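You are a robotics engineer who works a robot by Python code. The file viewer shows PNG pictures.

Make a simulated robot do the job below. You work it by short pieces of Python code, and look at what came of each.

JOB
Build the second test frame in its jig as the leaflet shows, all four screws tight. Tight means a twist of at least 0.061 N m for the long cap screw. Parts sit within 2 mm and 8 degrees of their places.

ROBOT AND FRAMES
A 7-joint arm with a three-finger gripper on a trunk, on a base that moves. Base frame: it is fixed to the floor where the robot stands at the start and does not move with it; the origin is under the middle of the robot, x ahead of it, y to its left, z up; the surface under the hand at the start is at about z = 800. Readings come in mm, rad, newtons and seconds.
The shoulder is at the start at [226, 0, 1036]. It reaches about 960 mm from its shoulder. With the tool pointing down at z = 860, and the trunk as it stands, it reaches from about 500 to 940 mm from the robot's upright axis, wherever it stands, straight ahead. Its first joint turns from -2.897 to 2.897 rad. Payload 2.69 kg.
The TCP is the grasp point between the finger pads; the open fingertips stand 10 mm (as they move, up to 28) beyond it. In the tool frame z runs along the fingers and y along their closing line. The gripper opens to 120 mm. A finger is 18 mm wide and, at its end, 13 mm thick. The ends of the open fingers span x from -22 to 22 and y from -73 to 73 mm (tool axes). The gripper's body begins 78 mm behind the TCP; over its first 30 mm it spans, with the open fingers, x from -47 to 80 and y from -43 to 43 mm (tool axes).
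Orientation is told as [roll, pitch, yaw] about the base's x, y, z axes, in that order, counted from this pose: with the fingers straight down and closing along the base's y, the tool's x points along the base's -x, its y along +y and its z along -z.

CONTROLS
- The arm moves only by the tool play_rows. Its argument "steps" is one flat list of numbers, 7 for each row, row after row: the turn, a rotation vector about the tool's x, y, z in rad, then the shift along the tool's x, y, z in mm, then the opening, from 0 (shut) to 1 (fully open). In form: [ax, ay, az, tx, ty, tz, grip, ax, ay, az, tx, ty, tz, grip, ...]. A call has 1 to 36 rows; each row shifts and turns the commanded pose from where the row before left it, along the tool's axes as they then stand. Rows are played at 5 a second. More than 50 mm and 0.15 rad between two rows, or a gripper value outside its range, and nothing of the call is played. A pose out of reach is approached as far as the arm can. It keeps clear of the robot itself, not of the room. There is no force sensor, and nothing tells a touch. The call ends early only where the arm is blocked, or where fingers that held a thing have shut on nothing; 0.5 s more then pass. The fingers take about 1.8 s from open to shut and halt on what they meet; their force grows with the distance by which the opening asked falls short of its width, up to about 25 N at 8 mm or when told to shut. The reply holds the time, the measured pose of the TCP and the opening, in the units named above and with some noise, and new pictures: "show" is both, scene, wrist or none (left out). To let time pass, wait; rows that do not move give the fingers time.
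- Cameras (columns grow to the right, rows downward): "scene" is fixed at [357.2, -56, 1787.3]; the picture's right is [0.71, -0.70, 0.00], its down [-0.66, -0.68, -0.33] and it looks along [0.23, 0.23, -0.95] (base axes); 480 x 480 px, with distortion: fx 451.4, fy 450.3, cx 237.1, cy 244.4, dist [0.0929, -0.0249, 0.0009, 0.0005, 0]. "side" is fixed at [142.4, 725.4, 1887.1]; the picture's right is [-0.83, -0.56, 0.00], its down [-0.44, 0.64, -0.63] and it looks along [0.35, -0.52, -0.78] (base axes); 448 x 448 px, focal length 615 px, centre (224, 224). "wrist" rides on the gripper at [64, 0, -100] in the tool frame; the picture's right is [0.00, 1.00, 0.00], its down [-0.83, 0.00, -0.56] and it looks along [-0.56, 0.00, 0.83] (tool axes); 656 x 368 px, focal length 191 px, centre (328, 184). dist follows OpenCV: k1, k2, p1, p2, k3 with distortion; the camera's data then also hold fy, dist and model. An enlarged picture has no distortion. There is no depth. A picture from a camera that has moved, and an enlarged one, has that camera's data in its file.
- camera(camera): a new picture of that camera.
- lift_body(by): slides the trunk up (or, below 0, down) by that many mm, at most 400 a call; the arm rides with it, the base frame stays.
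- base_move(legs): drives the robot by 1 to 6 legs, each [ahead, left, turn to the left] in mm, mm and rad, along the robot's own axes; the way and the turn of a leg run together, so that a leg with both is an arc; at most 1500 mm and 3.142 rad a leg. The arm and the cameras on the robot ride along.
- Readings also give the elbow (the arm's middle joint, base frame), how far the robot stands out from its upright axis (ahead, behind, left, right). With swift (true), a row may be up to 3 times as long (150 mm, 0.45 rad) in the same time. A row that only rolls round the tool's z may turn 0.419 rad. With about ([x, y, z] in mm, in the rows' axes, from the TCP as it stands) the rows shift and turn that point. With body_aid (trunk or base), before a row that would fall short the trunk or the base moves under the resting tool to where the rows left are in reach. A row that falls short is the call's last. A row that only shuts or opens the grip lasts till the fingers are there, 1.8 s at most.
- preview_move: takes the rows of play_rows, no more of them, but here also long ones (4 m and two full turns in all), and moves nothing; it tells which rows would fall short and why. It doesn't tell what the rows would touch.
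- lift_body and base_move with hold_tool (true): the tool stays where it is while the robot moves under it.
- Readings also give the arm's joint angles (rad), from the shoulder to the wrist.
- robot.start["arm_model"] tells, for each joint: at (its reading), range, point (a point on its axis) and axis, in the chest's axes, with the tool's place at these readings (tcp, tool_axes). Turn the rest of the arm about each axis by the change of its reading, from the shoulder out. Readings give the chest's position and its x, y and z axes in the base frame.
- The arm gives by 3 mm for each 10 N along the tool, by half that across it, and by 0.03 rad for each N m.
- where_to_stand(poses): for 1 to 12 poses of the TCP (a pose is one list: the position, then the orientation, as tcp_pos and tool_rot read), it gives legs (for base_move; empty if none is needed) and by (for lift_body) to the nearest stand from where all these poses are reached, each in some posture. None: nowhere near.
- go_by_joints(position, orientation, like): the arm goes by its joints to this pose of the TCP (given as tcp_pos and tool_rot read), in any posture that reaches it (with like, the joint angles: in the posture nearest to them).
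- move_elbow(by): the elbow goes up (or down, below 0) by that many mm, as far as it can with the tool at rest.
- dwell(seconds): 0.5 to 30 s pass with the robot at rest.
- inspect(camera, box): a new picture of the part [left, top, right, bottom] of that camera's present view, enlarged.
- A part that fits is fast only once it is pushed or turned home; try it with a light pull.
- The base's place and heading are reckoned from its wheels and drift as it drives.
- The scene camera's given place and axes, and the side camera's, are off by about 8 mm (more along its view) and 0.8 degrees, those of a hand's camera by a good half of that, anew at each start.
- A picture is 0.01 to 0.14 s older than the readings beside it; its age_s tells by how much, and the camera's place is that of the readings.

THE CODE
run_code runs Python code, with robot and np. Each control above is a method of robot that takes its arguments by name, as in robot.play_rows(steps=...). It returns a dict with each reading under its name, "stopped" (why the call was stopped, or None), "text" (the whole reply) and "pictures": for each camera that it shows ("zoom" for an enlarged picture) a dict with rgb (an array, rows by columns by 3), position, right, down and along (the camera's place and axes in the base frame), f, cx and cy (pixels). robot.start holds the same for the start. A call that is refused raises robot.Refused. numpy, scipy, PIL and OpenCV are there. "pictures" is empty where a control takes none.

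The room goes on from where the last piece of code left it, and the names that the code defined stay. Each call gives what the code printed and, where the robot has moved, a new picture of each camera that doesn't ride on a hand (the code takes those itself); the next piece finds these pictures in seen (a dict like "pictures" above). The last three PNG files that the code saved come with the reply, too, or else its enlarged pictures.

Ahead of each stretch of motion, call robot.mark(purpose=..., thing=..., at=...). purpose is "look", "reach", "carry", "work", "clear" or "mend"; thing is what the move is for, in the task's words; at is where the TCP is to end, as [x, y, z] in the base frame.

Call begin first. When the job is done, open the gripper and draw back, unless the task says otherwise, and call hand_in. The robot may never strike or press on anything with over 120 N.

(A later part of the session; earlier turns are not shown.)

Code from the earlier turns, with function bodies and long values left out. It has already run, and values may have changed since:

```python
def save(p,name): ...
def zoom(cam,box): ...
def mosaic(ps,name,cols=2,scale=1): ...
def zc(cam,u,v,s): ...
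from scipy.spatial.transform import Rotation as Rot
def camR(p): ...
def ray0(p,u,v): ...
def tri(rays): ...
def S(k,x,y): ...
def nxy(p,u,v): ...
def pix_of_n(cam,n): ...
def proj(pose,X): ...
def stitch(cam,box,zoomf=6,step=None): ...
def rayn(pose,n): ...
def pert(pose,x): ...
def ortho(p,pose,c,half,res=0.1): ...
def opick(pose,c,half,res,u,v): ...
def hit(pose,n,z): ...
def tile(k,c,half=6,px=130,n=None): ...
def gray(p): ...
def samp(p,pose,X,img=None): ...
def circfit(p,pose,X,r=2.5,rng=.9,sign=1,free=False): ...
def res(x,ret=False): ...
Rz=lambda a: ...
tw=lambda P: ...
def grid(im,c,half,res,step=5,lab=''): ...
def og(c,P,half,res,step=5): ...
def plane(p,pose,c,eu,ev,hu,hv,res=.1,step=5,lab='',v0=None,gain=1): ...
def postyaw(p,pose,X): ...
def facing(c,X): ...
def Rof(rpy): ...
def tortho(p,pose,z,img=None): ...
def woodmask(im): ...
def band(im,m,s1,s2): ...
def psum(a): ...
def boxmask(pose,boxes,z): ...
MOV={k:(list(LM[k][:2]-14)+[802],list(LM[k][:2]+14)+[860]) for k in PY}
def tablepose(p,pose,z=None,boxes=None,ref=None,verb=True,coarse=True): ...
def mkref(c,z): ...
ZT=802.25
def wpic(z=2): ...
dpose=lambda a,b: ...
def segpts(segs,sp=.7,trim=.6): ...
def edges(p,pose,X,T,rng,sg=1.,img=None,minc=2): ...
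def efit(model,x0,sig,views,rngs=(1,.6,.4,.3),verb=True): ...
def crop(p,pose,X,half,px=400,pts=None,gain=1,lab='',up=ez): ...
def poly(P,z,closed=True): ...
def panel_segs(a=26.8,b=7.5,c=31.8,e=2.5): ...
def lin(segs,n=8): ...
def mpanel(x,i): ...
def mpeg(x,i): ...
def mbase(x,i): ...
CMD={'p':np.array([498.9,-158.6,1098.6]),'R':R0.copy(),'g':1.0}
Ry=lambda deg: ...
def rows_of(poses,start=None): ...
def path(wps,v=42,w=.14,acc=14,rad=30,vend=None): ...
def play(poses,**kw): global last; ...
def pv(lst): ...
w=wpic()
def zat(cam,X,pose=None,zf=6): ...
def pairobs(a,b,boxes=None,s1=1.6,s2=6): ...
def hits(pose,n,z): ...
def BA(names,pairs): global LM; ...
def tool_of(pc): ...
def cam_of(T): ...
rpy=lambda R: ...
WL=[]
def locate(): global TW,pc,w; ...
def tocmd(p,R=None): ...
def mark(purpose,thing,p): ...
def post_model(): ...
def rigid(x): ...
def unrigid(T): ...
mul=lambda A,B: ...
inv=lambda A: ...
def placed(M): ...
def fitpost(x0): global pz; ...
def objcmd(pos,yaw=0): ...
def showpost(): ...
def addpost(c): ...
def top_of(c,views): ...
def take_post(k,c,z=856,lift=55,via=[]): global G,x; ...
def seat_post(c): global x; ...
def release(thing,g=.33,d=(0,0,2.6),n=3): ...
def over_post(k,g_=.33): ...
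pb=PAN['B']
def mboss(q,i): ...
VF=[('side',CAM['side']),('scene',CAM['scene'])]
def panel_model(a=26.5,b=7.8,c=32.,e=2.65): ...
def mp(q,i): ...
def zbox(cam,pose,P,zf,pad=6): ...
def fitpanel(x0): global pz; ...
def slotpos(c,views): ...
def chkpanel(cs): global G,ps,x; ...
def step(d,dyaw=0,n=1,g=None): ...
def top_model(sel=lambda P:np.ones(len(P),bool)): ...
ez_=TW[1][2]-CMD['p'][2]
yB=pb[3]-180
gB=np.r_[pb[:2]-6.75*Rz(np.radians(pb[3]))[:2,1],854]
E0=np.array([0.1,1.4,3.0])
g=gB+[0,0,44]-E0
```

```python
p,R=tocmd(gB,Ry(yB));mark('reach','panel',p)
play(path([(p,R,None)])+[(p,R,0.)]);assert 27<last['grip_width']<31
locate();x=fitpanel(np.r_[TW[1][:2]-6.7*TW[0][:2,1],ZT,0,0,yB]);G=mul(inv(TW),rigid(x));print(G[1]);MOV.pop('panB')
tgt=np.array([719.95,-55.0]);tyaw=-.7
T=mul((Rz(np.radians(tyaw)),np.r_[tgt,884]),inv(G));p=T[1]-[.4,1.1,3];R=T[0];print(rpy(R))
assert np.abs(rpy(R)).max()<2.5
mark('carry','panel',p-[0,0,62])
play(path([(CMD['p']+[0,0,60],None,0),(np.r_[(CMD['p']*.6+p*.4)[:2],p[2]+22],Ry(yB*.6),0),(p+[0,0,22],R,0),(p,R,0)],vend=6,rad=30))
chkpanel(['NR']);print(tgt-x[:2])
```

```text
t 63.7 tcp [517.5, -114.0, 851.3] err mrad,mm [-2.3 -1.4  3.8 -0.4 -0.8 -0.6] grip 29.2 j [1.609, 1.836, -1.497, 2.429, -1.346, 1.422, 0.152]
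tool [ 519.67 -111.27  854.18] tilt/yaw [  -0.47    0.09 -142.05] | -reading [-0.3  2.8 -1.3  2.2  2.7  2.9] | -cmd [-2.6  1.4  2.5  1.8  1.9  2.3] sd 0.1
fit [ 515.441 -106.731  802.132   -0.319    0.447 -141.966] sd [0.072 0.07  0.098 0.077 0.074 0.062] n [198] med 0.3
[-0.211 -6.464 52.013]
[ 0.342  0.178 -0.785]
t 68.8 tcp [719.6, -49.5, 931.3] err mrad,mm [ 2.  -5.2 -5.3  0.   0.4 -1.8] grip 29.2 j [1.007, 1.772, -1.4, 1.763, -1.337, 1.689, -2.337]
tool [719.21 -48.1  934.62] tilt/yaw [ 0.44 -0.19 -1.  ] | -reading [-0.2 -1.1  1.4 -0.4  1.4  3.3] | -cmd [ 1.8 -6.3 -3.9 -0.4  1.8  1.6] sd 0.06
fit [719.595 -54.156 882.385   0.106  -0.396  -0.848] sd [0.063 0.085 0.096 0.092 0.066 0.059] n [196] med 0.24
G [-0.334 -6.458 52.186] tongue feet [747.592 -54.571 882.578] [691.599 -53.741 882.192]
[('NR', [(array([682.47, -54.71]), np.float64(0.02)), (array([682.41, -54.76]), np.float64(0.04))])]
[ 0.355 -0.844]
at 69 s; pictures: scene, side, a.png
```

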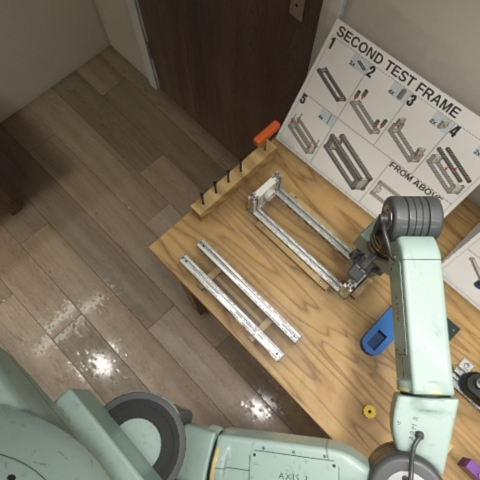

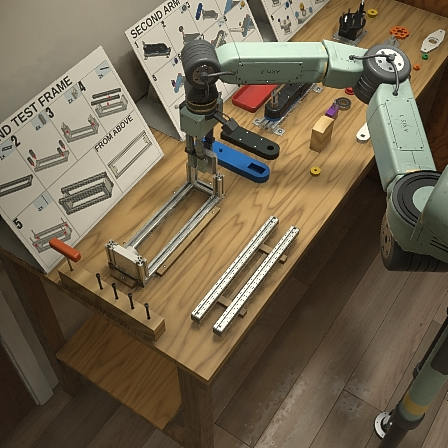

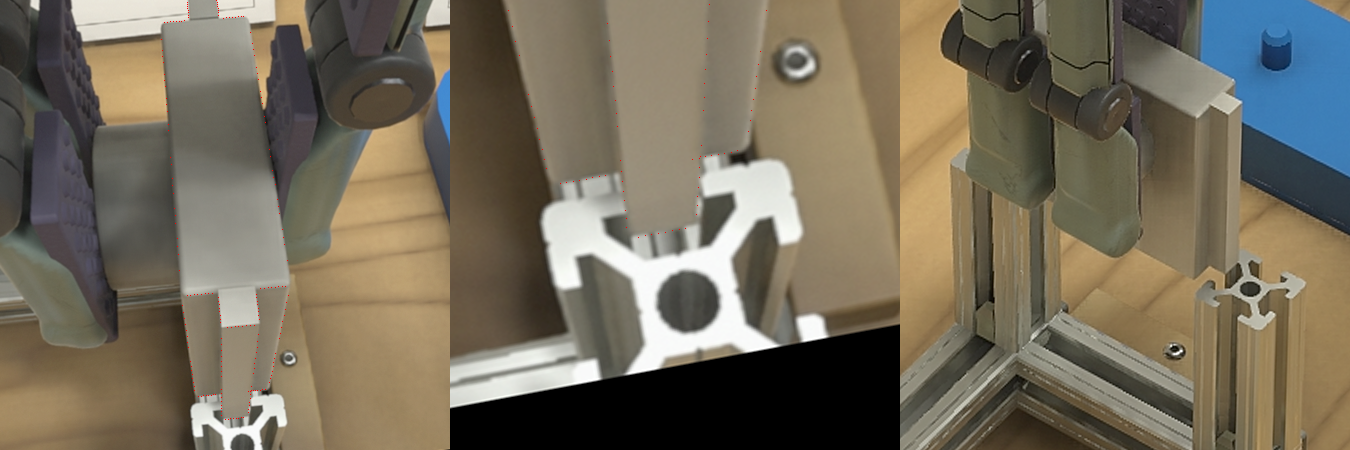

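```python
tgt=np.array([719.95,-55.05])
step([.15,-.6,-1.9]);chkpanel(['NR']);e=tgt-x[:2];print('e',e)
if abs(e[1])<.22 and abs(e[0])<.45:
    mark('work','panel',CMD['p']-[0,0,58]);step([e[0]*.3,e[1]*.3,-3.6],n=3);chkpanel(['NR'])
```

```text
t 69.3 tcp [720.5, -48.7, 931.4] err mrad,mm [-0.1 -8.2 -4.3  0.8  1.8  0.2] grip 29.2 j [1.007, 1.772, -1.401, 1.765, -1.339, 1.688, -2.335]
tool [719.32 -47.98 933.62] tilt/yaw [ 0.4  -0.24 -1.02] | -reading [ 1.1  0.9  0.1 -1.2  0.7  2.2] | -cmd [ 1.  -7.3 -4.2 -0.4  2.6  2.5] sd 0.06
fit [719.746 -54.035 881.384   0.119  -0.419  -0.878] sd [0.062 0.074 0.096 0.081 0.064 0.057] n [202] med 0.24
G [-0.318 -6.416 52.197] tongue feet [747.742 -54.464 881.588] [691.75  -53.605 881.18 ]
[('NR', [(array([682.46, -54.68]), np.float64(0.02)), (array([682.44, -54.77]), np.float64(0.03))])]
e [ 0.204 -1.015]
at 69 s; pictures: scene, side, a.png
```

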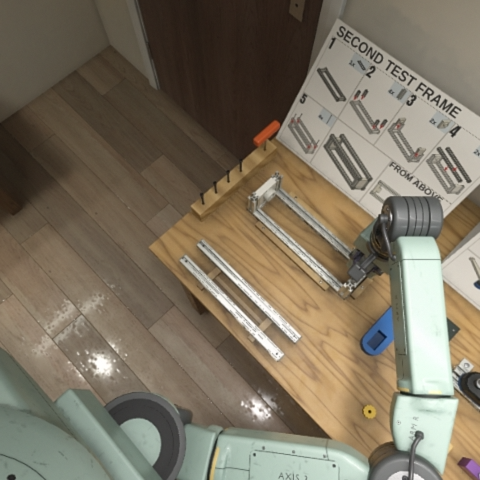

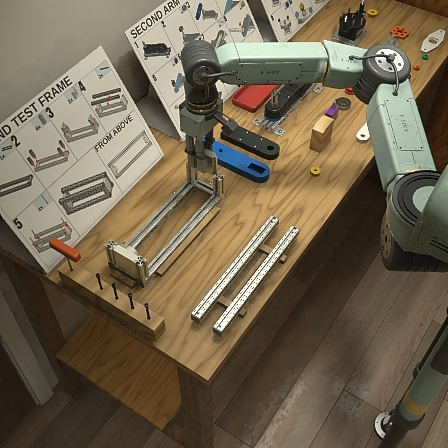

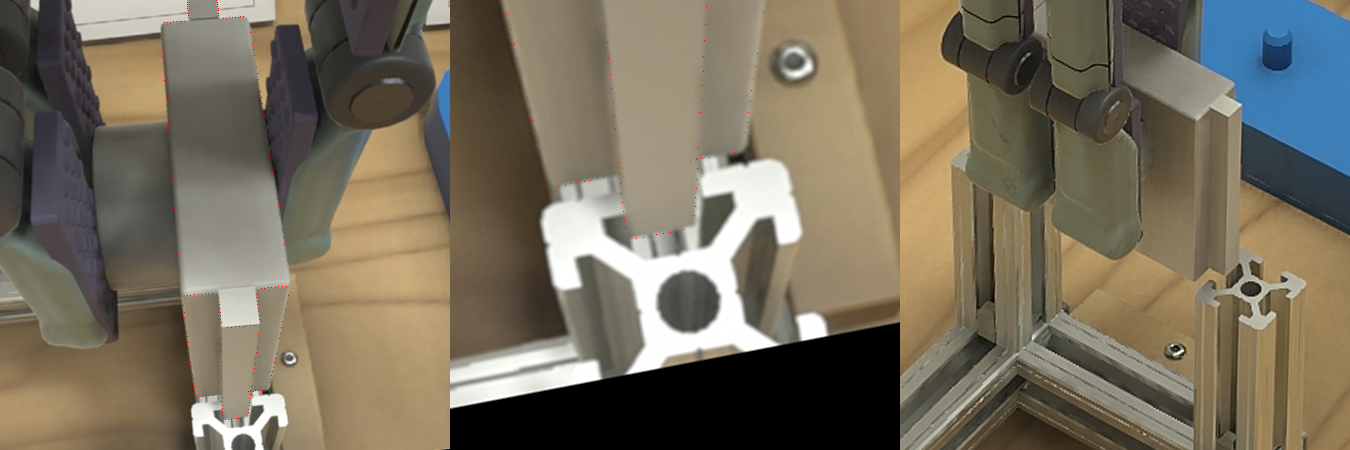

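```python
step([.1,-.45,-.9]);chkpanel(['NR']);e=tgt-x[:2];print('e',e)
if abs(e[1])<.22 and abs(e[0])<.45:
    mark('work','panel',CMD['p']-[0,0,58]);step([e[0]*.3,e[1]*.3,-3.6],n=3);chkpanel(['NR'])
```

```text
t 69.7 tcp [720.1, -50.6, 931.1] err mrad,mm [ 3.  -6.2 -6.3  0.3  0.4  0.8] grip 29.2 j [1.011, 1.77, -1.403, 1.765, -1.34, 1.686, -2.339]
tool [719.31 -49.5  932.44] tilt/yaw [ 0.4  -0.24 -1.04] | -reading [-2.  -1.   1.8 -0.8  1.1  1.3] | -cmd [ 1.  -7.2 -4.5 -0.5  1.5  2.2] sd 0.06
fit [719.746 -55.45  880.185   0.229  -0.427  -0.868] sd [0.064 0.09  0.098 0.097 0.066 0.058] n [200] med 0.23
G [-0.331 -6.311 52.21 ] tongue feet [747.742 -55.875 880.392] [691.75  -55.026 879.978]
[('NR', [(array([682.46, -54.67]), np.float64(0.02)), (array([682.46, -54.76]), np.float64(0.04))])]
e [0.204 0.4  ]
at 70 s; pictures: scene, side, a.png
```

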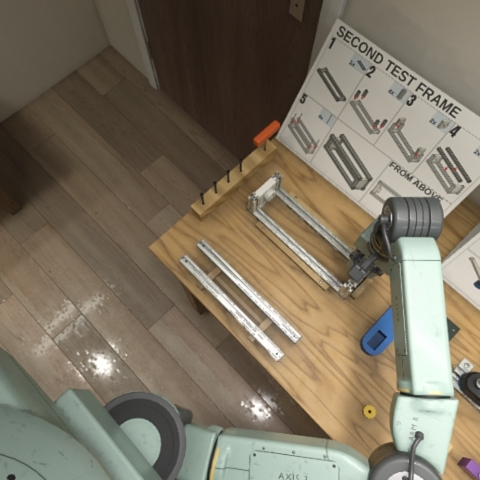

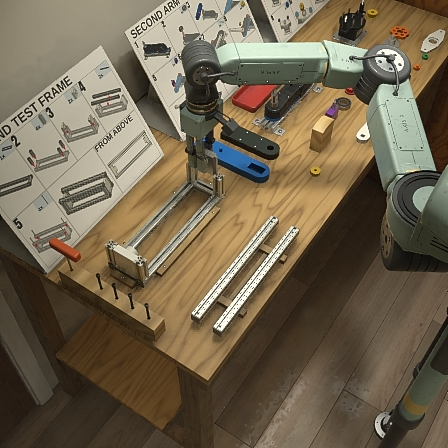

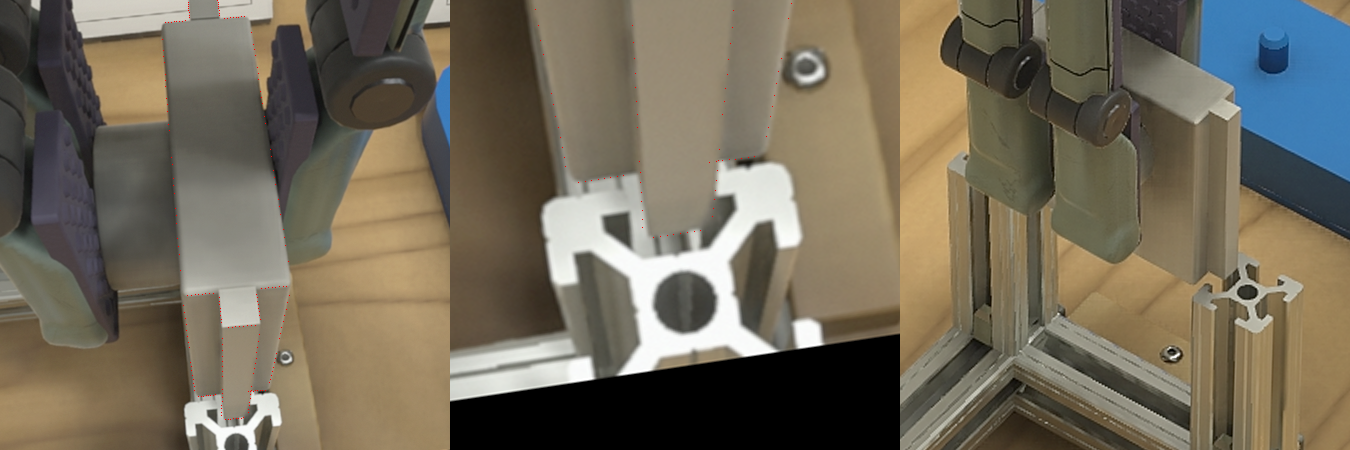

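```python
mark('work','panel',CMD['p']-[0,0,58])
play([(CMD['p']+[.1,.45,-.3],CMD['R'],0),(CMD['p']+[.1,.45,-1.3],CMD['R'],0),(CMD['p']+[.1,.45,-2.8],CMD['R'],0)]);chkpanel(['NR']);e=tgt-x[:2];print('e',e)
```

```text
t 70.7 tcp [719.2, -50.5, 929.0] err mrad,mm [-0.  -6.2 -3.3 -0.7  0.   1.5] grip 29.2 j [1.011, 1.768, -1.405, 1.766, -1.342, 1.686, -2.337]
tool [718.97 -49.22 931.24] tilt/yaw [ 0.38 -0.21 -1.05] | -reading [ 0.6 -0.5 -1.3 -0.2  1.3  2.2] | -cmd [ 0.6 -6.7 -4.6 -1.   1.3  3.8] sd 0.06
fit [719.339 -55.217 879.016   0.181  -0.379  -0.88 ] sd [0.073 0.085 0.1   0.093 0.07  0.057] n [203] med 0.25
G [-0.297 -6.331 52.182] tongue feet [747.335 -55.648 879.2  ] [691.343 -54.786 878.832]
[('NR', [(array([682.41, -54.71]), np.float64(0.02)), (array([682.54, -54.9 ]), np.float64(0.03))])]
e [0.611 0.167]
at 71 s; pictures: scene, side, a.png
```

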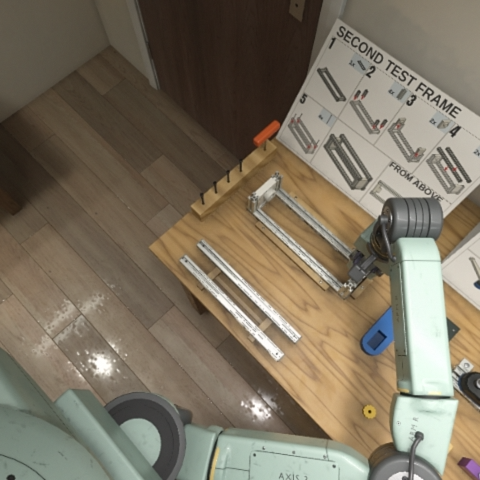

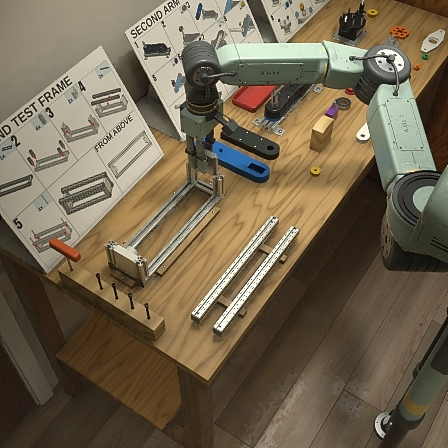

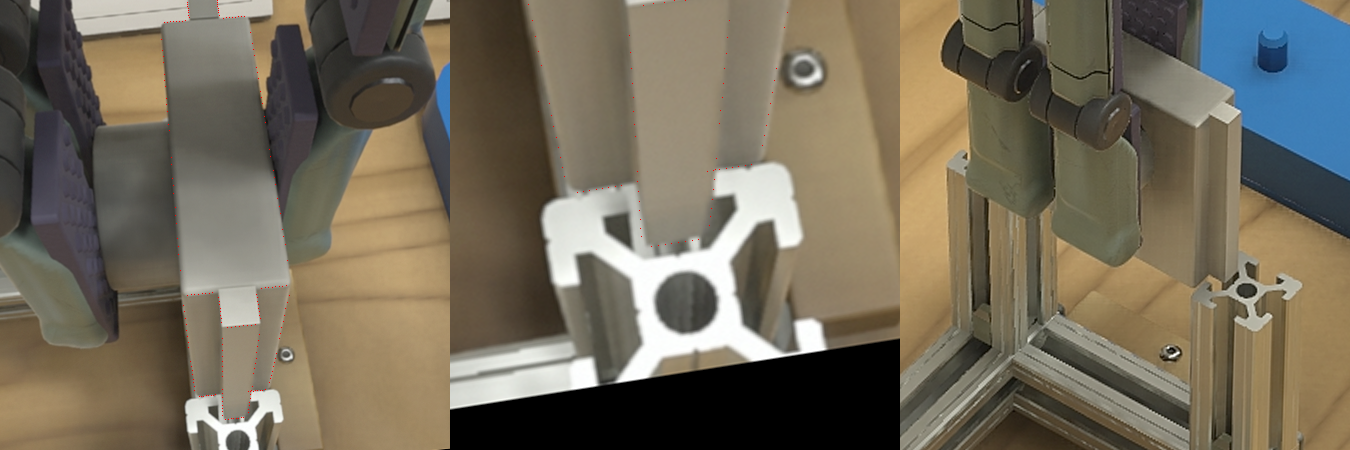

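```python
tgt=np.array([720.25,-55.05]);mark('mend','panel',CMD['p']+[.7,0,2.4])
play([(CMD['p']+[0,0,2.4],CMD['R'],0),(CMD['p']+[.5,-.05,2.4],CMD['R'],0)]);chkpanel(['NR']);e=tgt-x[:2];print('e',e)
if abs(e[1])<.28 and abs(e[0])<.45:
    mark('work','panel',CMD['p']-[0,0,58]);step([e[0]*.3+.1,e[1]*.3,-3.6],n=3);chkpanel(['NR'])
```

```text
t 71.4 tcp [719.4, -50.9, 928.3] err mrad,mm [ 2.  -5.2 -4.3 -1.  -0.3 -1.6] grip 29.2 j [1.011, 1.768, -1.403, 1.763, -1.342, 1.686, -2.34]
tool [719.75 -49.99 932.24] tilt/yaw [ 0.43 -0.23 -1.04] | -reading [-0.5 -1.9 -0.2  0.3  0.9  3.9] | -cmd [ 1.5 -7.1 -4.5 -0.7  0.6  2.4] sd 0.06
fit [720.18  -55.741 879.985   0.44   -0.434  -0.862] sd [0.07  0.089 0.101 0.095 0.068 0.057] n [197] med 0.26
G [-0.337 -6.137 52.209] tongue feet [748.176 -56.164 880.194] [692.184 -55.318 879.777]
[('NR', [(array([682.46, -54.69]), np.float64(0.0)), (array([682.4 , -54.75]), np.float64(0.04))])]
e [0.07  0.691]
at 71 s; pictures: scene, side, a.png
```

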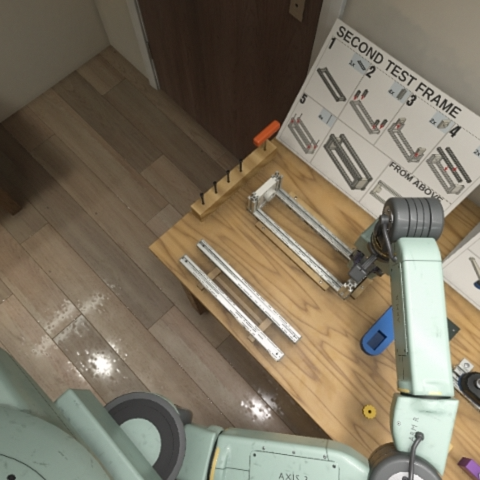

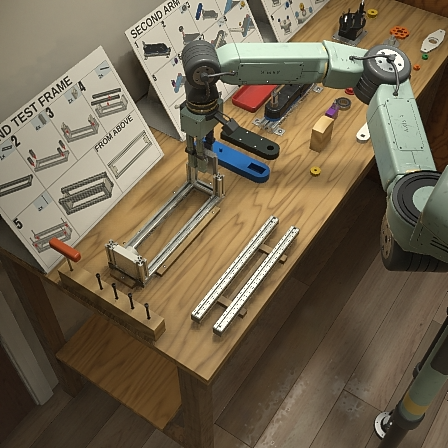

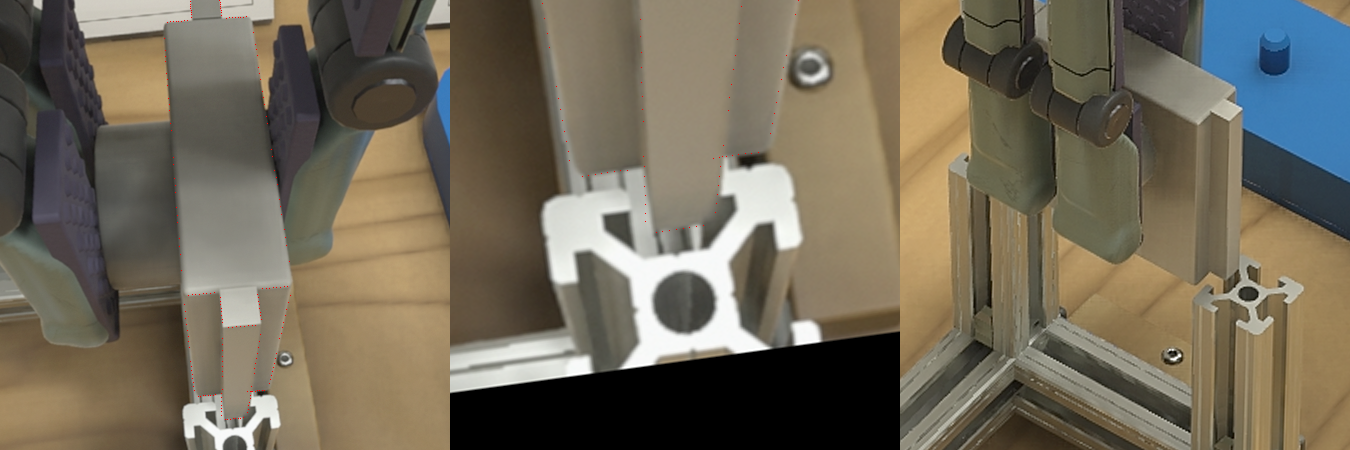

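```python
for i in range(2):
    last=robot.dwell(seconds=.5);print(last['t'],last['tcp_pos'],last['joint angles']);locate()
for c,r,pc_ in WL:
    T=tool_of(pc_);print(r['t'],c['p'].round(2),rpy(c['R']).round(2),T[1].round(2),rpy(T[0]).round(2),(T[1]-np.round(c['p'])).round(2))
mosaic([np.zeros((8,8,3),np.uint8)],'a.png',1)
```

```text
71.9 [719.4, -50.7, 928.3] [1.011, 1.768, -1.403, 1.763, -1.342, 1.686, -2.34]
tool [719.76 -49.87 932.27] tilt/yaw [ 0.4  -0.26 -1.03] | -reading [ 3.1 -0.4  0.1  0.4  0.8  4. ] | -cmd [ 1.1 -7.6 -4.3 -0.7  0.7  2.4] sd 0.06
72.4 [719.4, -50.8, 928.3] [1.011, 1.768, -1.403, 1.763, -1.342, 1.686, -2.34]
tool [719.74 -49.88 932.27] tilt/yaw [ 0.41 -0.26 -1.03] | -reading [ 3.2 -0.5  0.   0.3  0.9  4. ] | -cmd [ 1.1 -7.6 -4.3 -0.7  0.7  2.4] sd 0.06
2.5 [629.25  10.   900.  ] [-0.    0.   -2.24] [628.19  11.39 904.17] [ 0.14  0.02 -2.14] [-0.81  1.39  4.17]
4.7 [630.58  10.1  852.83] [-0.14 -0.02 -2.34] [629.74  12.11 854.46] [ 0.19  0.03 -2.15] [-1.26  2.11  1.46]
6.6 [758.17 -57.3  887.66] [-0.03 -0.09 -0.2 ] [758.5  -55.84 892.05] [-0.03 -0.03 -0.36] [0.5  1.16 4.05]
7.4 [756.97 -56.78 882.92] [ 0.31 -0.14  0.26] [757.05 -55.75 885.99] [ 0.75 -0.08  0.12] [0.05 1.25 2.99]
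8.4 [757.07 -56.78 868.53] [ 0.31 -0.14  0.26] [757.61 -55.66 874.36] [ 0.33 -0.15  0.2 ] [0.61 1.34 5.36]
11.6 [620.04  75.07 894.5 ] [-0.    0.   37.77] [620.63  74.73 897.16] [ 0.12 -0.05 37.59] [ 0.63 -0.27  3.16]
13.7 [619.44  76.82 853.34] [-0.13  0.05 37.96] [619.84  76.51 856.66] [ 0.1   0.03 38.1 ] [ 0.84 -0.49  3.66]
16.1 [682.47 -56.35 887.16] [ 0.38 -0.03  0.  ] [683.25 -55.68 889.85] [ 0.47 -0.02  0.  ] [1.25 0.32 2.85]
17.3 [681.93 -56.06 870.98] [ 0.38 -0.03  0.  ] [682.24 -54.99 876.62] [ 0.4  -0.09  0.04] [0.24 1.01 5.62]
21.6 [600.31 216.1  894.8 ] [ -0.    0.  -14.9] [600.29 217.53 897.07] [  0.04   0.07 -15.01] [0.29 1.53 2.07]
23.6 [600.53 215.68 853.73] [ -0.04  -0.07 -14.79] [600.19 216.37 856.21] [  0.06   0.15 -14.99] [-0.81  0.37  2.21]
25.8 [756.89 223.82 886.81] [-0.06  0.14 -0.18] [756.38 225.08 890.09] [-0.23  0.08 -0.25] [-0.62  1.08  3.09]
27.0 [757.54 223.94 869.93] [-0.06  0.14 -0.18] [757.06 224.41 876.35] [-0.18  0.09 -0.29] [-0.94  0.41  6.35]
31.3 [498.78 278.94 896.8 ] [-0.    0.   22.18] [498.67 279.76 900.18] [ 0.28 -0.03 21.91] [-0.33  0.76  3.18]
33.2 [499.09 279.11 859.62] [-0.28  0.03 22.45] [500.   280.91 863.26] [-0.06  0.25 22.43] [1.   1.91 3.26]
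35.5 [684.1  223.41 893.78] [ 0.96  0.28 -0.34] [684.6  226.38 898.25] [ 1.15  0.33 -0.37] [0.6  3.38 4.25]
36.3 [683.93 221.51 890.71] [ 0.96  0.28 -0.34] [684.44 224.29 894.58] [ 1.14  0.33 -0.34] [0.44 2.29 3.58]
37.4 [683.74 221.42 876.23] [ 0.96  0.28 -0.34] [683.13 223.2  883.13] [ 1.31  0.08 -0.35] [-0.87  2.2   7.13]
38.0 [684.74 222.12 878.83] [ 0.96  0.28 -0.34] [684.23 223.39 883.16] [ 1.13  0.44 -0.33] [-0.77  1.39  4.16]
42.3 [611.16 -91.34 896.8 ] [ -0.     0.   -23.35] [611.37 -88.87 899.34] [  0.02   0.12 -23.12] [0.37 2.13 2.34]
44.4 [611.32 -91.71 851.13] [ -0.02  -0.12 -23.59] [611.52 -90.06 854.08] [ -0.     0.11 -23.64] [0.52 1.94 3.08]
47.7 [720.01 216.62 933.02] [-0.12  0.49  1.35] [719.59 218.47 935.13] [-0.21  0.61  1.12] [-0.41  1.47  2.13]
48.2 [720.61 216.42 930.82] [-0.12  0.49  1.35] [720.47 217.72 932.64] [-0.23  0.62  1.11] [-0.53  1.72  1.64]
48.8 [720.41 217.02 930.42] [-0.12  0.49  1.5 ] [719.78 218.41 932.61] [-0.24  0.6   1.58] [-0.22  1.41  2.61]
49.4 [720.51 217.02 926.42] [-0.12  0.49  1.5 ] [719.82 218.43 930.92] [-0.2   0.65  1.6 ] [-1.18  1.43  4.92]
49.9 [721.01 216.92 927.82] [-0.12  0.49  1.4 ] [720.43 219.17 930.9 ] [-0.23  0.72  1.61] [-0.57  2.17  2.9 ]
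50.4 [721.01 216.92 930.22] [-0.12  0.49  1.4 ] [721.18 218.44 932.87] [-0.2   0.66  1.6 ] [0.18 1.44 2.87]
51.1 [720.41 216.77 929.62] [-0.12  0.49  1.15] [720.24 218.33 932.68] [-0.19  0.59  1.1 ] [0.24 1.33 2.68]
51.9 [720.41 216.77 926.02] [-0.12  0.49  1.15] [720.44 218.27 929.32] [-0.22  0.62  1.11] [0.44 1.27 3.32]
53.4 [720.16 216.82 901.02] [-0.12  0.49  0.95] [720.01 218.99 904.  ] [-0.25  0.57  1.07] [0.01 1.99 3.  ]
55.4 [720.16 216.87 869.02] [-0.11  0.49  0.15] [719.59 218.32 873.89] [0.13 0.09 0.07] [-0.41  1.32  4.89]
61.6 [ 519.31 -113.14  895.  ] [  -0.      0.   -142.13] [ 520.82 -111.69  897.12] [   0.33   -0.01 -142.07] [1.82 1.31 2.12]
63.7 [ 517.89 -113.19  851.88] [  -0.33    0.02 -142.19] [ 519.67 -111.27  854.18] [  -0.47    0.09 -142.05] [1.67 1.73 2.18]
68.8 [719.59 -49.94 933.05] [ 0.34  0.18 -0.79] [719.21 -48.1  934.62] [ 0.44 -0.19 -1.  ] [-0.79  1.9   1.62]
69.3 [719.74 -50.54 931.15] [ 0.34  0.18 -0.79] [719.32 -47.98 933.62] [ 0.4  -0.24 -1.02] [-0.68  3.02  2.62]
69.7 [719.84 -50.99 930.25] [ 0.34  0.18 -0.79] [719.31 -49.5  932.44] [ 0.4  -0.24 -1.04] [-0.69  1.5   2.44]
70.7 [719.94 -50.54 927.45] [ 0.34  0.18 -0.79] [718.97 -49.22 931.24] [ 0.38 -0.21 -1.05] [-1.03  1.78  4.24]
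71.4 [720.44 -50.59 929.85] [ 0.34  0.18 -0.79] [719.75 -49.99 932.24] [ 0.43 -0.23 -1.04] [-0.25  1.01  2.24]
71.9 [720.44 -50.59 929.85] [ 0.34  0.18 -0.79] [719.76 -49.87 932.27] [ 0.4  -0.26 -1.03] [-0.24  1.13  2.27]
72.4 [720.44 -50.59 929.85] [ 0.34  0.18 -0.79] [719.74 -49.88 932.27] [ 0.41 -0.26 -1.03] [-0.26  1.12  2.27]
at 72 s; pictures: scene, side, a.png
```

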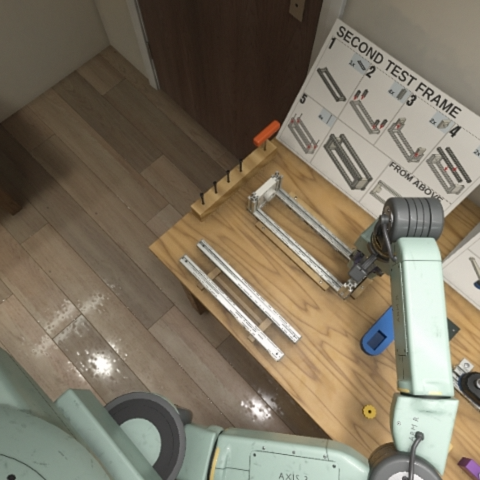

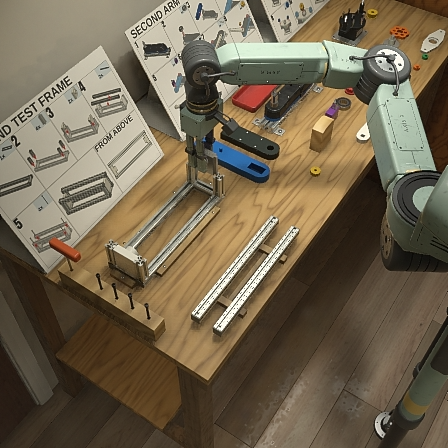

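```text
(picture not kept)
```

```python
PHASE=np.array([.05,-.06,.65])
def snap(p): return np.round(np.array(p,float)-PHASE)+PHASE
def lstep(d,n=1,dR=None,g=None):
    p0=snap(CMD['p']);d=np.array(d,float);R=CMD['R'] if dR is None else Rot.from_rotvec(np.radians(dR)).as_matrix()@CMD['R']
    return play([(p0+d*(i+1)/n,R,CMD['g'] if g is None else g) for i in range(n)])
lstep([0,1,0]);chkpanel(['NR']);e=tgt-x[:2];print('e',e)
if abs(e[1])<.3 and abs(e[0])<.55:
    mark('work','panel',CMD['p']-[0,0,58]);lstep([0,0,-3],n=2);chkpanel(['NR'])
```

```text
t 72.9 tcp [719.3, -50.5, 928.9] err mrad,mm [-2.  -7.2 -4.3 -0.8 -0.4 -0.8] grip 29.2 j [1.011, 1.768, -1.403, 1.766, -1.342, 1.686, -2.337]
tool [718.99 -49.09 932.1 ] tilt/yaw [ 0.39 -0.27 -1.01] | -reading [ 2.9 -0.6  0.3 -0.3  1.4  3.2] | -cmd [ 0.9 -7.8 -4.  -1.1  1.   2.4] sd 0.06
fit [719.487 -54.771 879.839   0.511  -0.482  -0.828] sd [0.07  0.089 0.101 0.095 0.07  0.058] n [194] med 0.27
G [-0.355 -6.033 52.219] tongue feet [747.483 -55.178 880.071] [691.491 -54.365 879.607]
[('NR', [(array([682.43, -54.68]), np.float64(0.02)), (array([682.42, -54.77]), np.float64(0.04))])]
e [ 0.763 -0.279]
at 73 s; pictures: scene, side, a.png
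```

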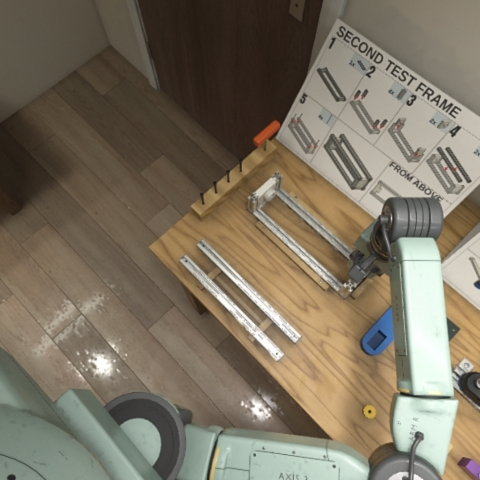

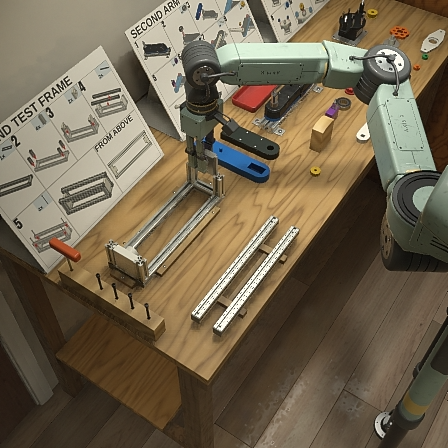

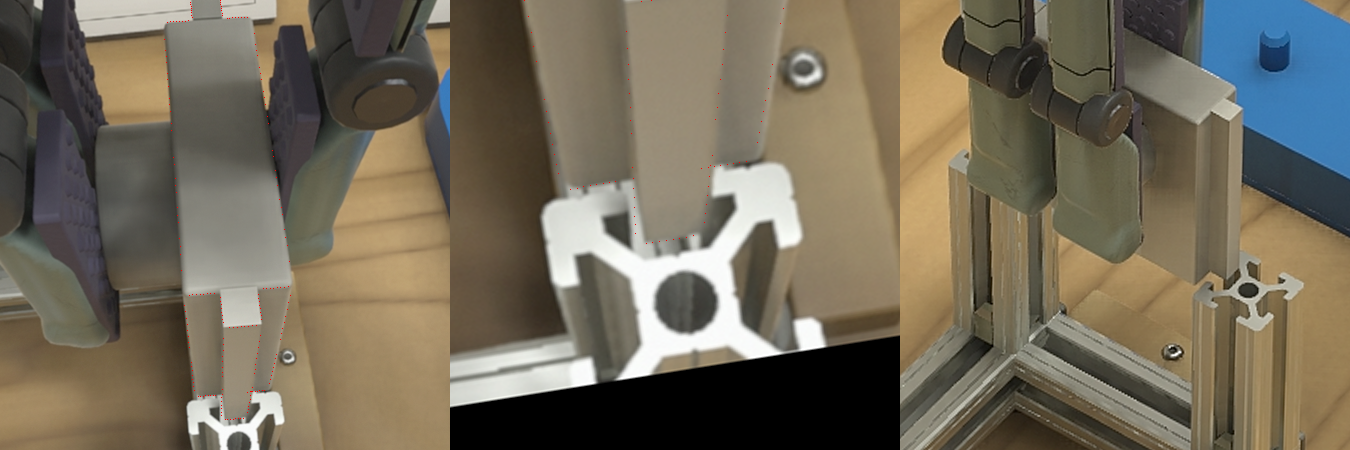

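```python
def tilt(dR,d=(0,0,0),n=1):
    return play([(CMD['p']+np.array(d)*(i+1)/n,Rot.from_rotvec(np.radians(dR)*(i+1)/n).as_matrix()@CMD['R'],CMD['g']) for i in range(n)])
tilt([-.35,-.45,0]);chkpanel(['NR']);e=tgt-x[:2];print('e',e)
if abs(e[1])<.3 and abs(e[0])<.55:
    mark('work','panel',CMD['p']-[0,0,58]);step([0,0,-3],n=2);chkpanel(['NR'])
```

```text
t 73.2 tcp [719.3, -50.6, 929.0] err mrad,mm [ 6.1  0.7 -5.3 -0.8 -0.5 -0.6] grip 29.2 j [1.011, 1.768, -1.403, 1.766, -1.342, 1.686, -2.337]
tool [719.02 -49.18 932.14] tilt/yaw [ 0.41 -0.26 -1.02] | -reading [ 1.2 -0.4  1.2 -0.3  1.4  3.1] | -cmd [ 7.3  0.3 -4.1 -1.   0.9  2.5] sd 0.06
fit [719.519 -54.868 879.871   0.504  -0.479  -0.826] sd [0.07  0.092 0.102 0.098 0.068 0.058] n [195] med 0.27
G [-0.367 -6.056 52.229] tongue feet [747.515 -55.274 880.101] [691.523 -54.462 879.64 ]
[('NR', [(array([682.44, -54.68]), np.float64(0.02)), (array([682.45, -54.79]), np.float64(0.03))])]
e [ 0.731 -0.182]
at 73 s; pictures: scene, side, a.png
```

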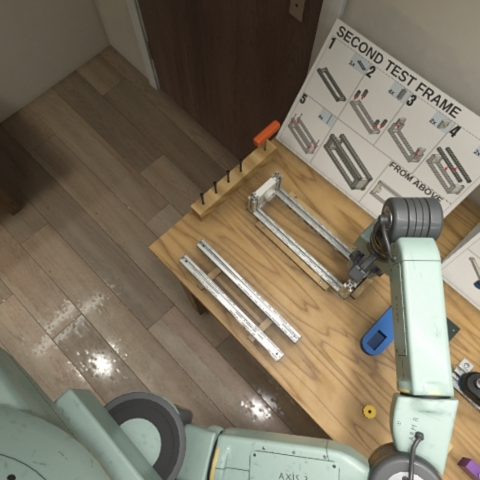

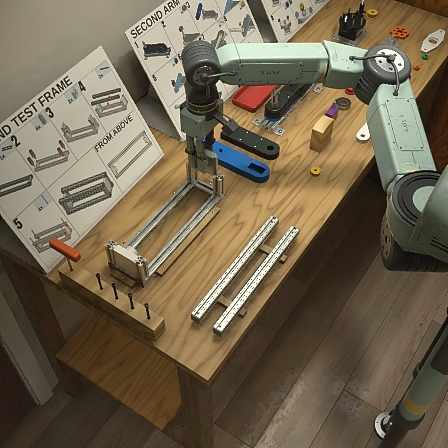

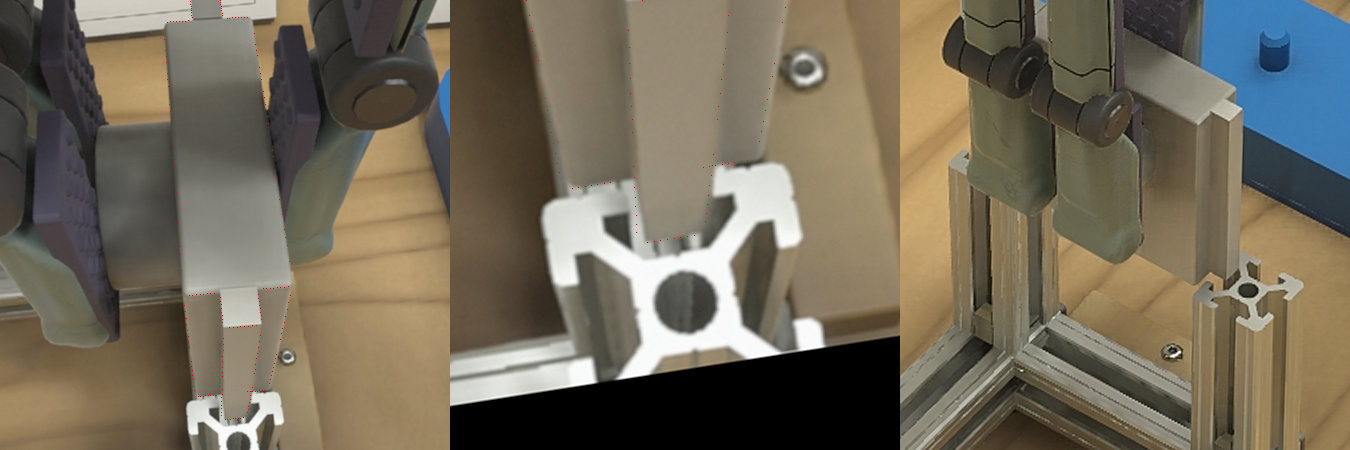

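```python
tilt([-.1,-.3,0]);chkpanel(['NR']);e=tgt-x[:2];print('e',e)
if abs(e[1])<.3 and abs(e[0])<.55:
    mark('work','panel',CMD['p']-[0,0,58]);step([0,0,-3],n=2);chkpanel(['NR'])
```

```text
t 73.5 tcp [719.4, -50.5, 928.9] err mrad,mm [ 1.8  1.  -2.3 -0.6 -0.4 -0.8] grip 29.2 j [1.011, 1.77, -1.403, 1.77, -1.346, 1.684, -2.335]
tool [719.09 -49.17 932.03] tilt/yaw [ 0.25 -0.44 -1.02] | -reading [ 4.4  1.4 -1.8 -0.3  1.3  3.1] | -cmd [ 6.2  2.3 -4.1 -1.   0.9  2.4] sd 0.06
fit [719.742 -55.224 879.774   0.118  -0.637  -0.844] sd [0.064 0.085 0.099 0.092 0.066 0.058] n [203] med 0.26
G [-0.359 -6.277 52.235] tongue feet [747.737 -55.637 880.084] [691.746 -54.811 879.463]
[('NR', [(array([682.43, -54.7 ]), np.float64(0.02)), (array([682.41, -54.75]), np.float64(0.03))])]
e [0.508 0.174]
t 74.2 tcp [718.9, -50.9, 926.8] err mrad,mm [ 0.7 -1.  -2.3 -1.1 -0.8  0.1] grip 29.2 j [1.012, 1.768, -1.407, 1.775, -1.351, 1.681, -2.332]
tool [719.   -49.18 929.21] tilt/yaw [ 0.04 -0.6  -1.02] | -reading [ 1.9  0.5 -1.7  0.1  1.7  2.4] | -cmd [ 2.6 -0.5 -4.  -1.1  0.9  2.6] sd 0.06
fit [719.811 -55.171 876.976   0.172  -0.821  -0.819] sd [0.068 0.078 0.101 0.084 0.068 0.058] n [196] med 0.25
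G [-0.369 -6.023 52.237] tongue feet [747.805 -55.572 877.376] [691.816 -54.769 876.576]
[('NR', [(array([682.46, -54.76]), np.float64(0.01)), (array([682.42, -54.75]), np.float64(0.03))])]
at 74 s; pictures: scene, side, a.png
```

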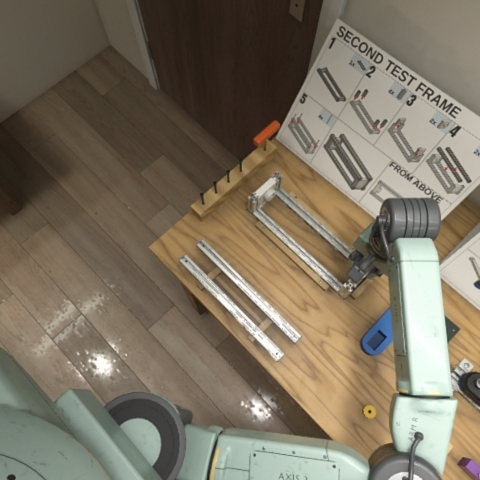

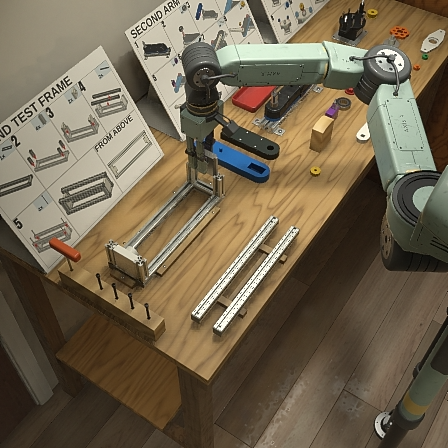

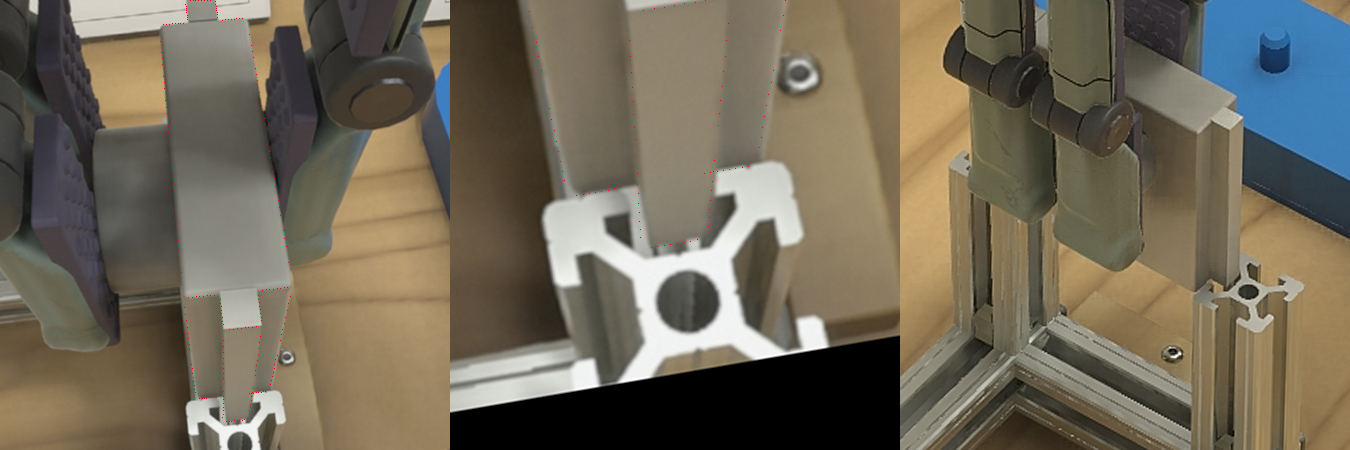

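```python
tilt([.1,.45,.2],[.3,0,-25],n=5)
locate();ez_=TW[1][2]-CMD['p'][2]
if ez_<5:
    tilt([0,0,.55],[0,0,-32],n=7)
chkpanel(['NR','FR'])
```

```text
t 75.6 tcp [720.9, -49.4, 901.6] err mrad,mm [ 7.1 -1.9  0.2  0.6  0.7 -0. ] grip 29.2 j [1.011, 1.735, -1.443, 1.785, -1.382, 1.653, -2.339]
tool [720.19 -48.39 904.71] tilt/yaw [ 0.37 -0.2  -0.48] | -reading [-0.5  0.6  1.5 -0.7  1.   3.1] | -cmd [ 6.6 -1.3  1.7 -0.2  1.7  3.1] sd 0.05
t 77.3 tcp [720.6, -49.2, 870.3] err mrad,mm [ 5.1 -1.9  0.6  0.3  0.9  0.6] grip 29.2 j [1.016, 1.696, -1.491, 1.806, -1.429, 1.613, -2.342]
tool [719.63 -48.96 874.08] tilt/yaw [ 0.35 -0.22  0.04] | -reading [ 1.1  0.1  0.7 -1.   0.2  3.8] | -cmd [ 6.2 -1.8  1.3 -0.7  1.1  4.4] sd 0.05
fit [720.631 -54.638 821.671   0.536  -0.852   0.178] sd [0.089 0.121 0.108 0.126 0.081 0.065] n [134] med 0.2
G [-0.794 -5.996 52.373] tongue feet [748.628 -54.555 822.088] [692.634 -54.72  821.254]
[('NR', [(array([682.42, -54.8 ]), np.float64(0.02)), (array([682.45, -54.78]), np.float64(0.04))]), ('FR', [(array([757.43, -55.35]), np.float64(0.02)), (array([758.47, -55.11]), np.float64(0.18))])]
at 77 s; pictures: scene, side, a.png
```

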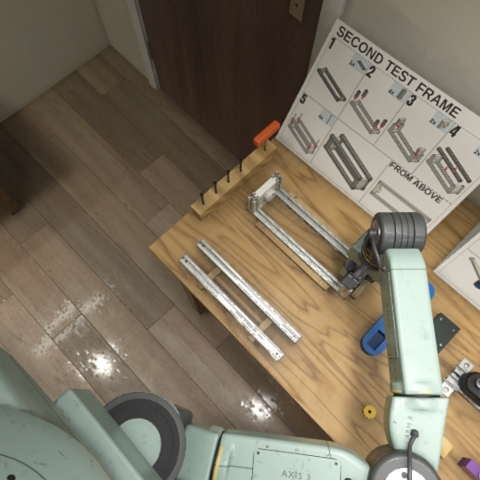

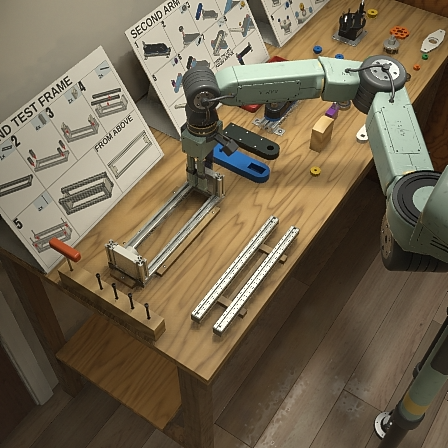

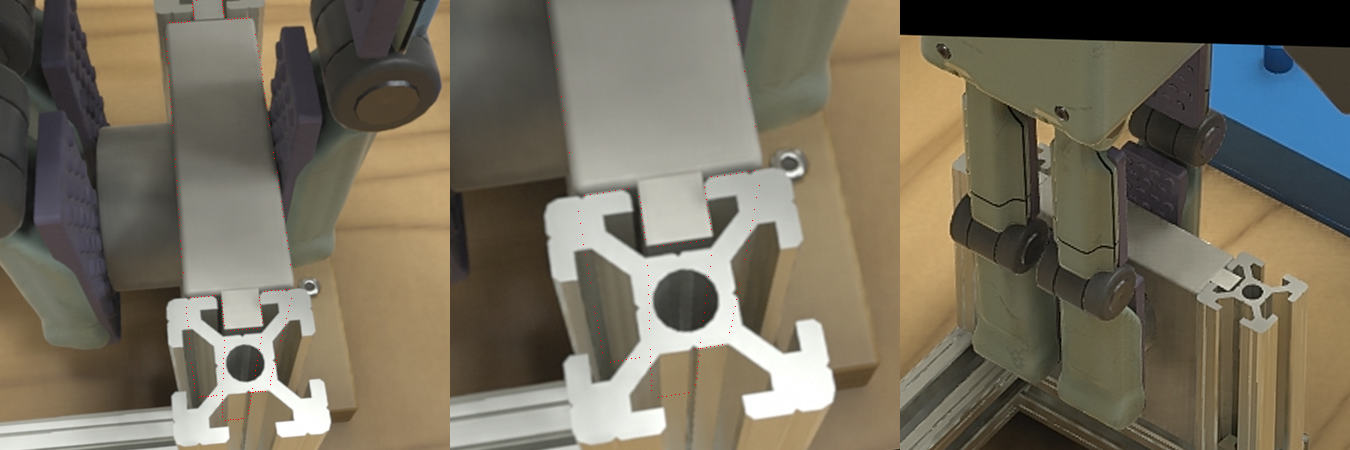

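```python
release('panel',g=.42,d=(0,0,1.2));MOV['panR']=([690,-66,822],[750,-30,879])
def still(P,n=1): return P+[P[-1]]*n
gR=np.array([533.2,95.07,843.5])
g=gR+[0,0,32]-E0;mark('reach','rail',gR-E0)
play(still(path([(CMD['p']+[0,0,56],None,.42),(g+[10,-10,48],Ry(-90),.3),(g,None,.29)],rad=20,vend=10)));locate()
mosaic(top_of('FL',VF)+top_of('NL',VF)+top_of('FR',VF)+top_of('NR',VF),'a.png',4,.7);save(w,'b.png')
```

```text
t 78.5 tcp [721.1, -49.8, 870.2] err mrad,mm [ 5.1 -1.9  0.6  0.8  0.3 -0.6] grip 50.7 j [1.016, 1.695, -1.491, 1.808, -1.429, 1.613, -2.342]
t 82.2 tcp [532.7, 92.9, 873.1] err mrad,mm [ 2.  -2.   4.8 -0.4 -0.8  0.6] grip 34.9 j [0.951, 1.876, -1.443, 2.398, -1.272, 1.429, -0.129]
tool [532.39  95.59 876.17] tilt/yaw [  0.05  -0.15 -89.81] | -reading [-1.1 -0.7 -1.4 -0.3  2.7  3.1] | -cmd [ 0.9 -2.7  3.4 -0.7  1.9  3.7] sd 0.05
FL side [-0.13  0.44] 2.56 0.02 yaw 1.56
FL scene [-0.13  0.62] 2.56 0.02 yaw -14.19
NL side [-0.32 -0.38] 2.55 0.03 yaw -9.99
NL scene [-0.32 -0.27] 2.55 0.01 yaw -42.04
FR side [ 0.24 -0.37] 2.57 0.05 yaw 7.02
FR scene [ 0.25 -0.36] 2.53 0.01 yaw 0.35
NR side [ 0.22 -1.39] 2.56 0.19 yaw 7.08
NR scene [-0.35  0.29] 2.52 0.02 yaw 1.61
at 82 s; pictures: scene, side, a.png, b.png
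```

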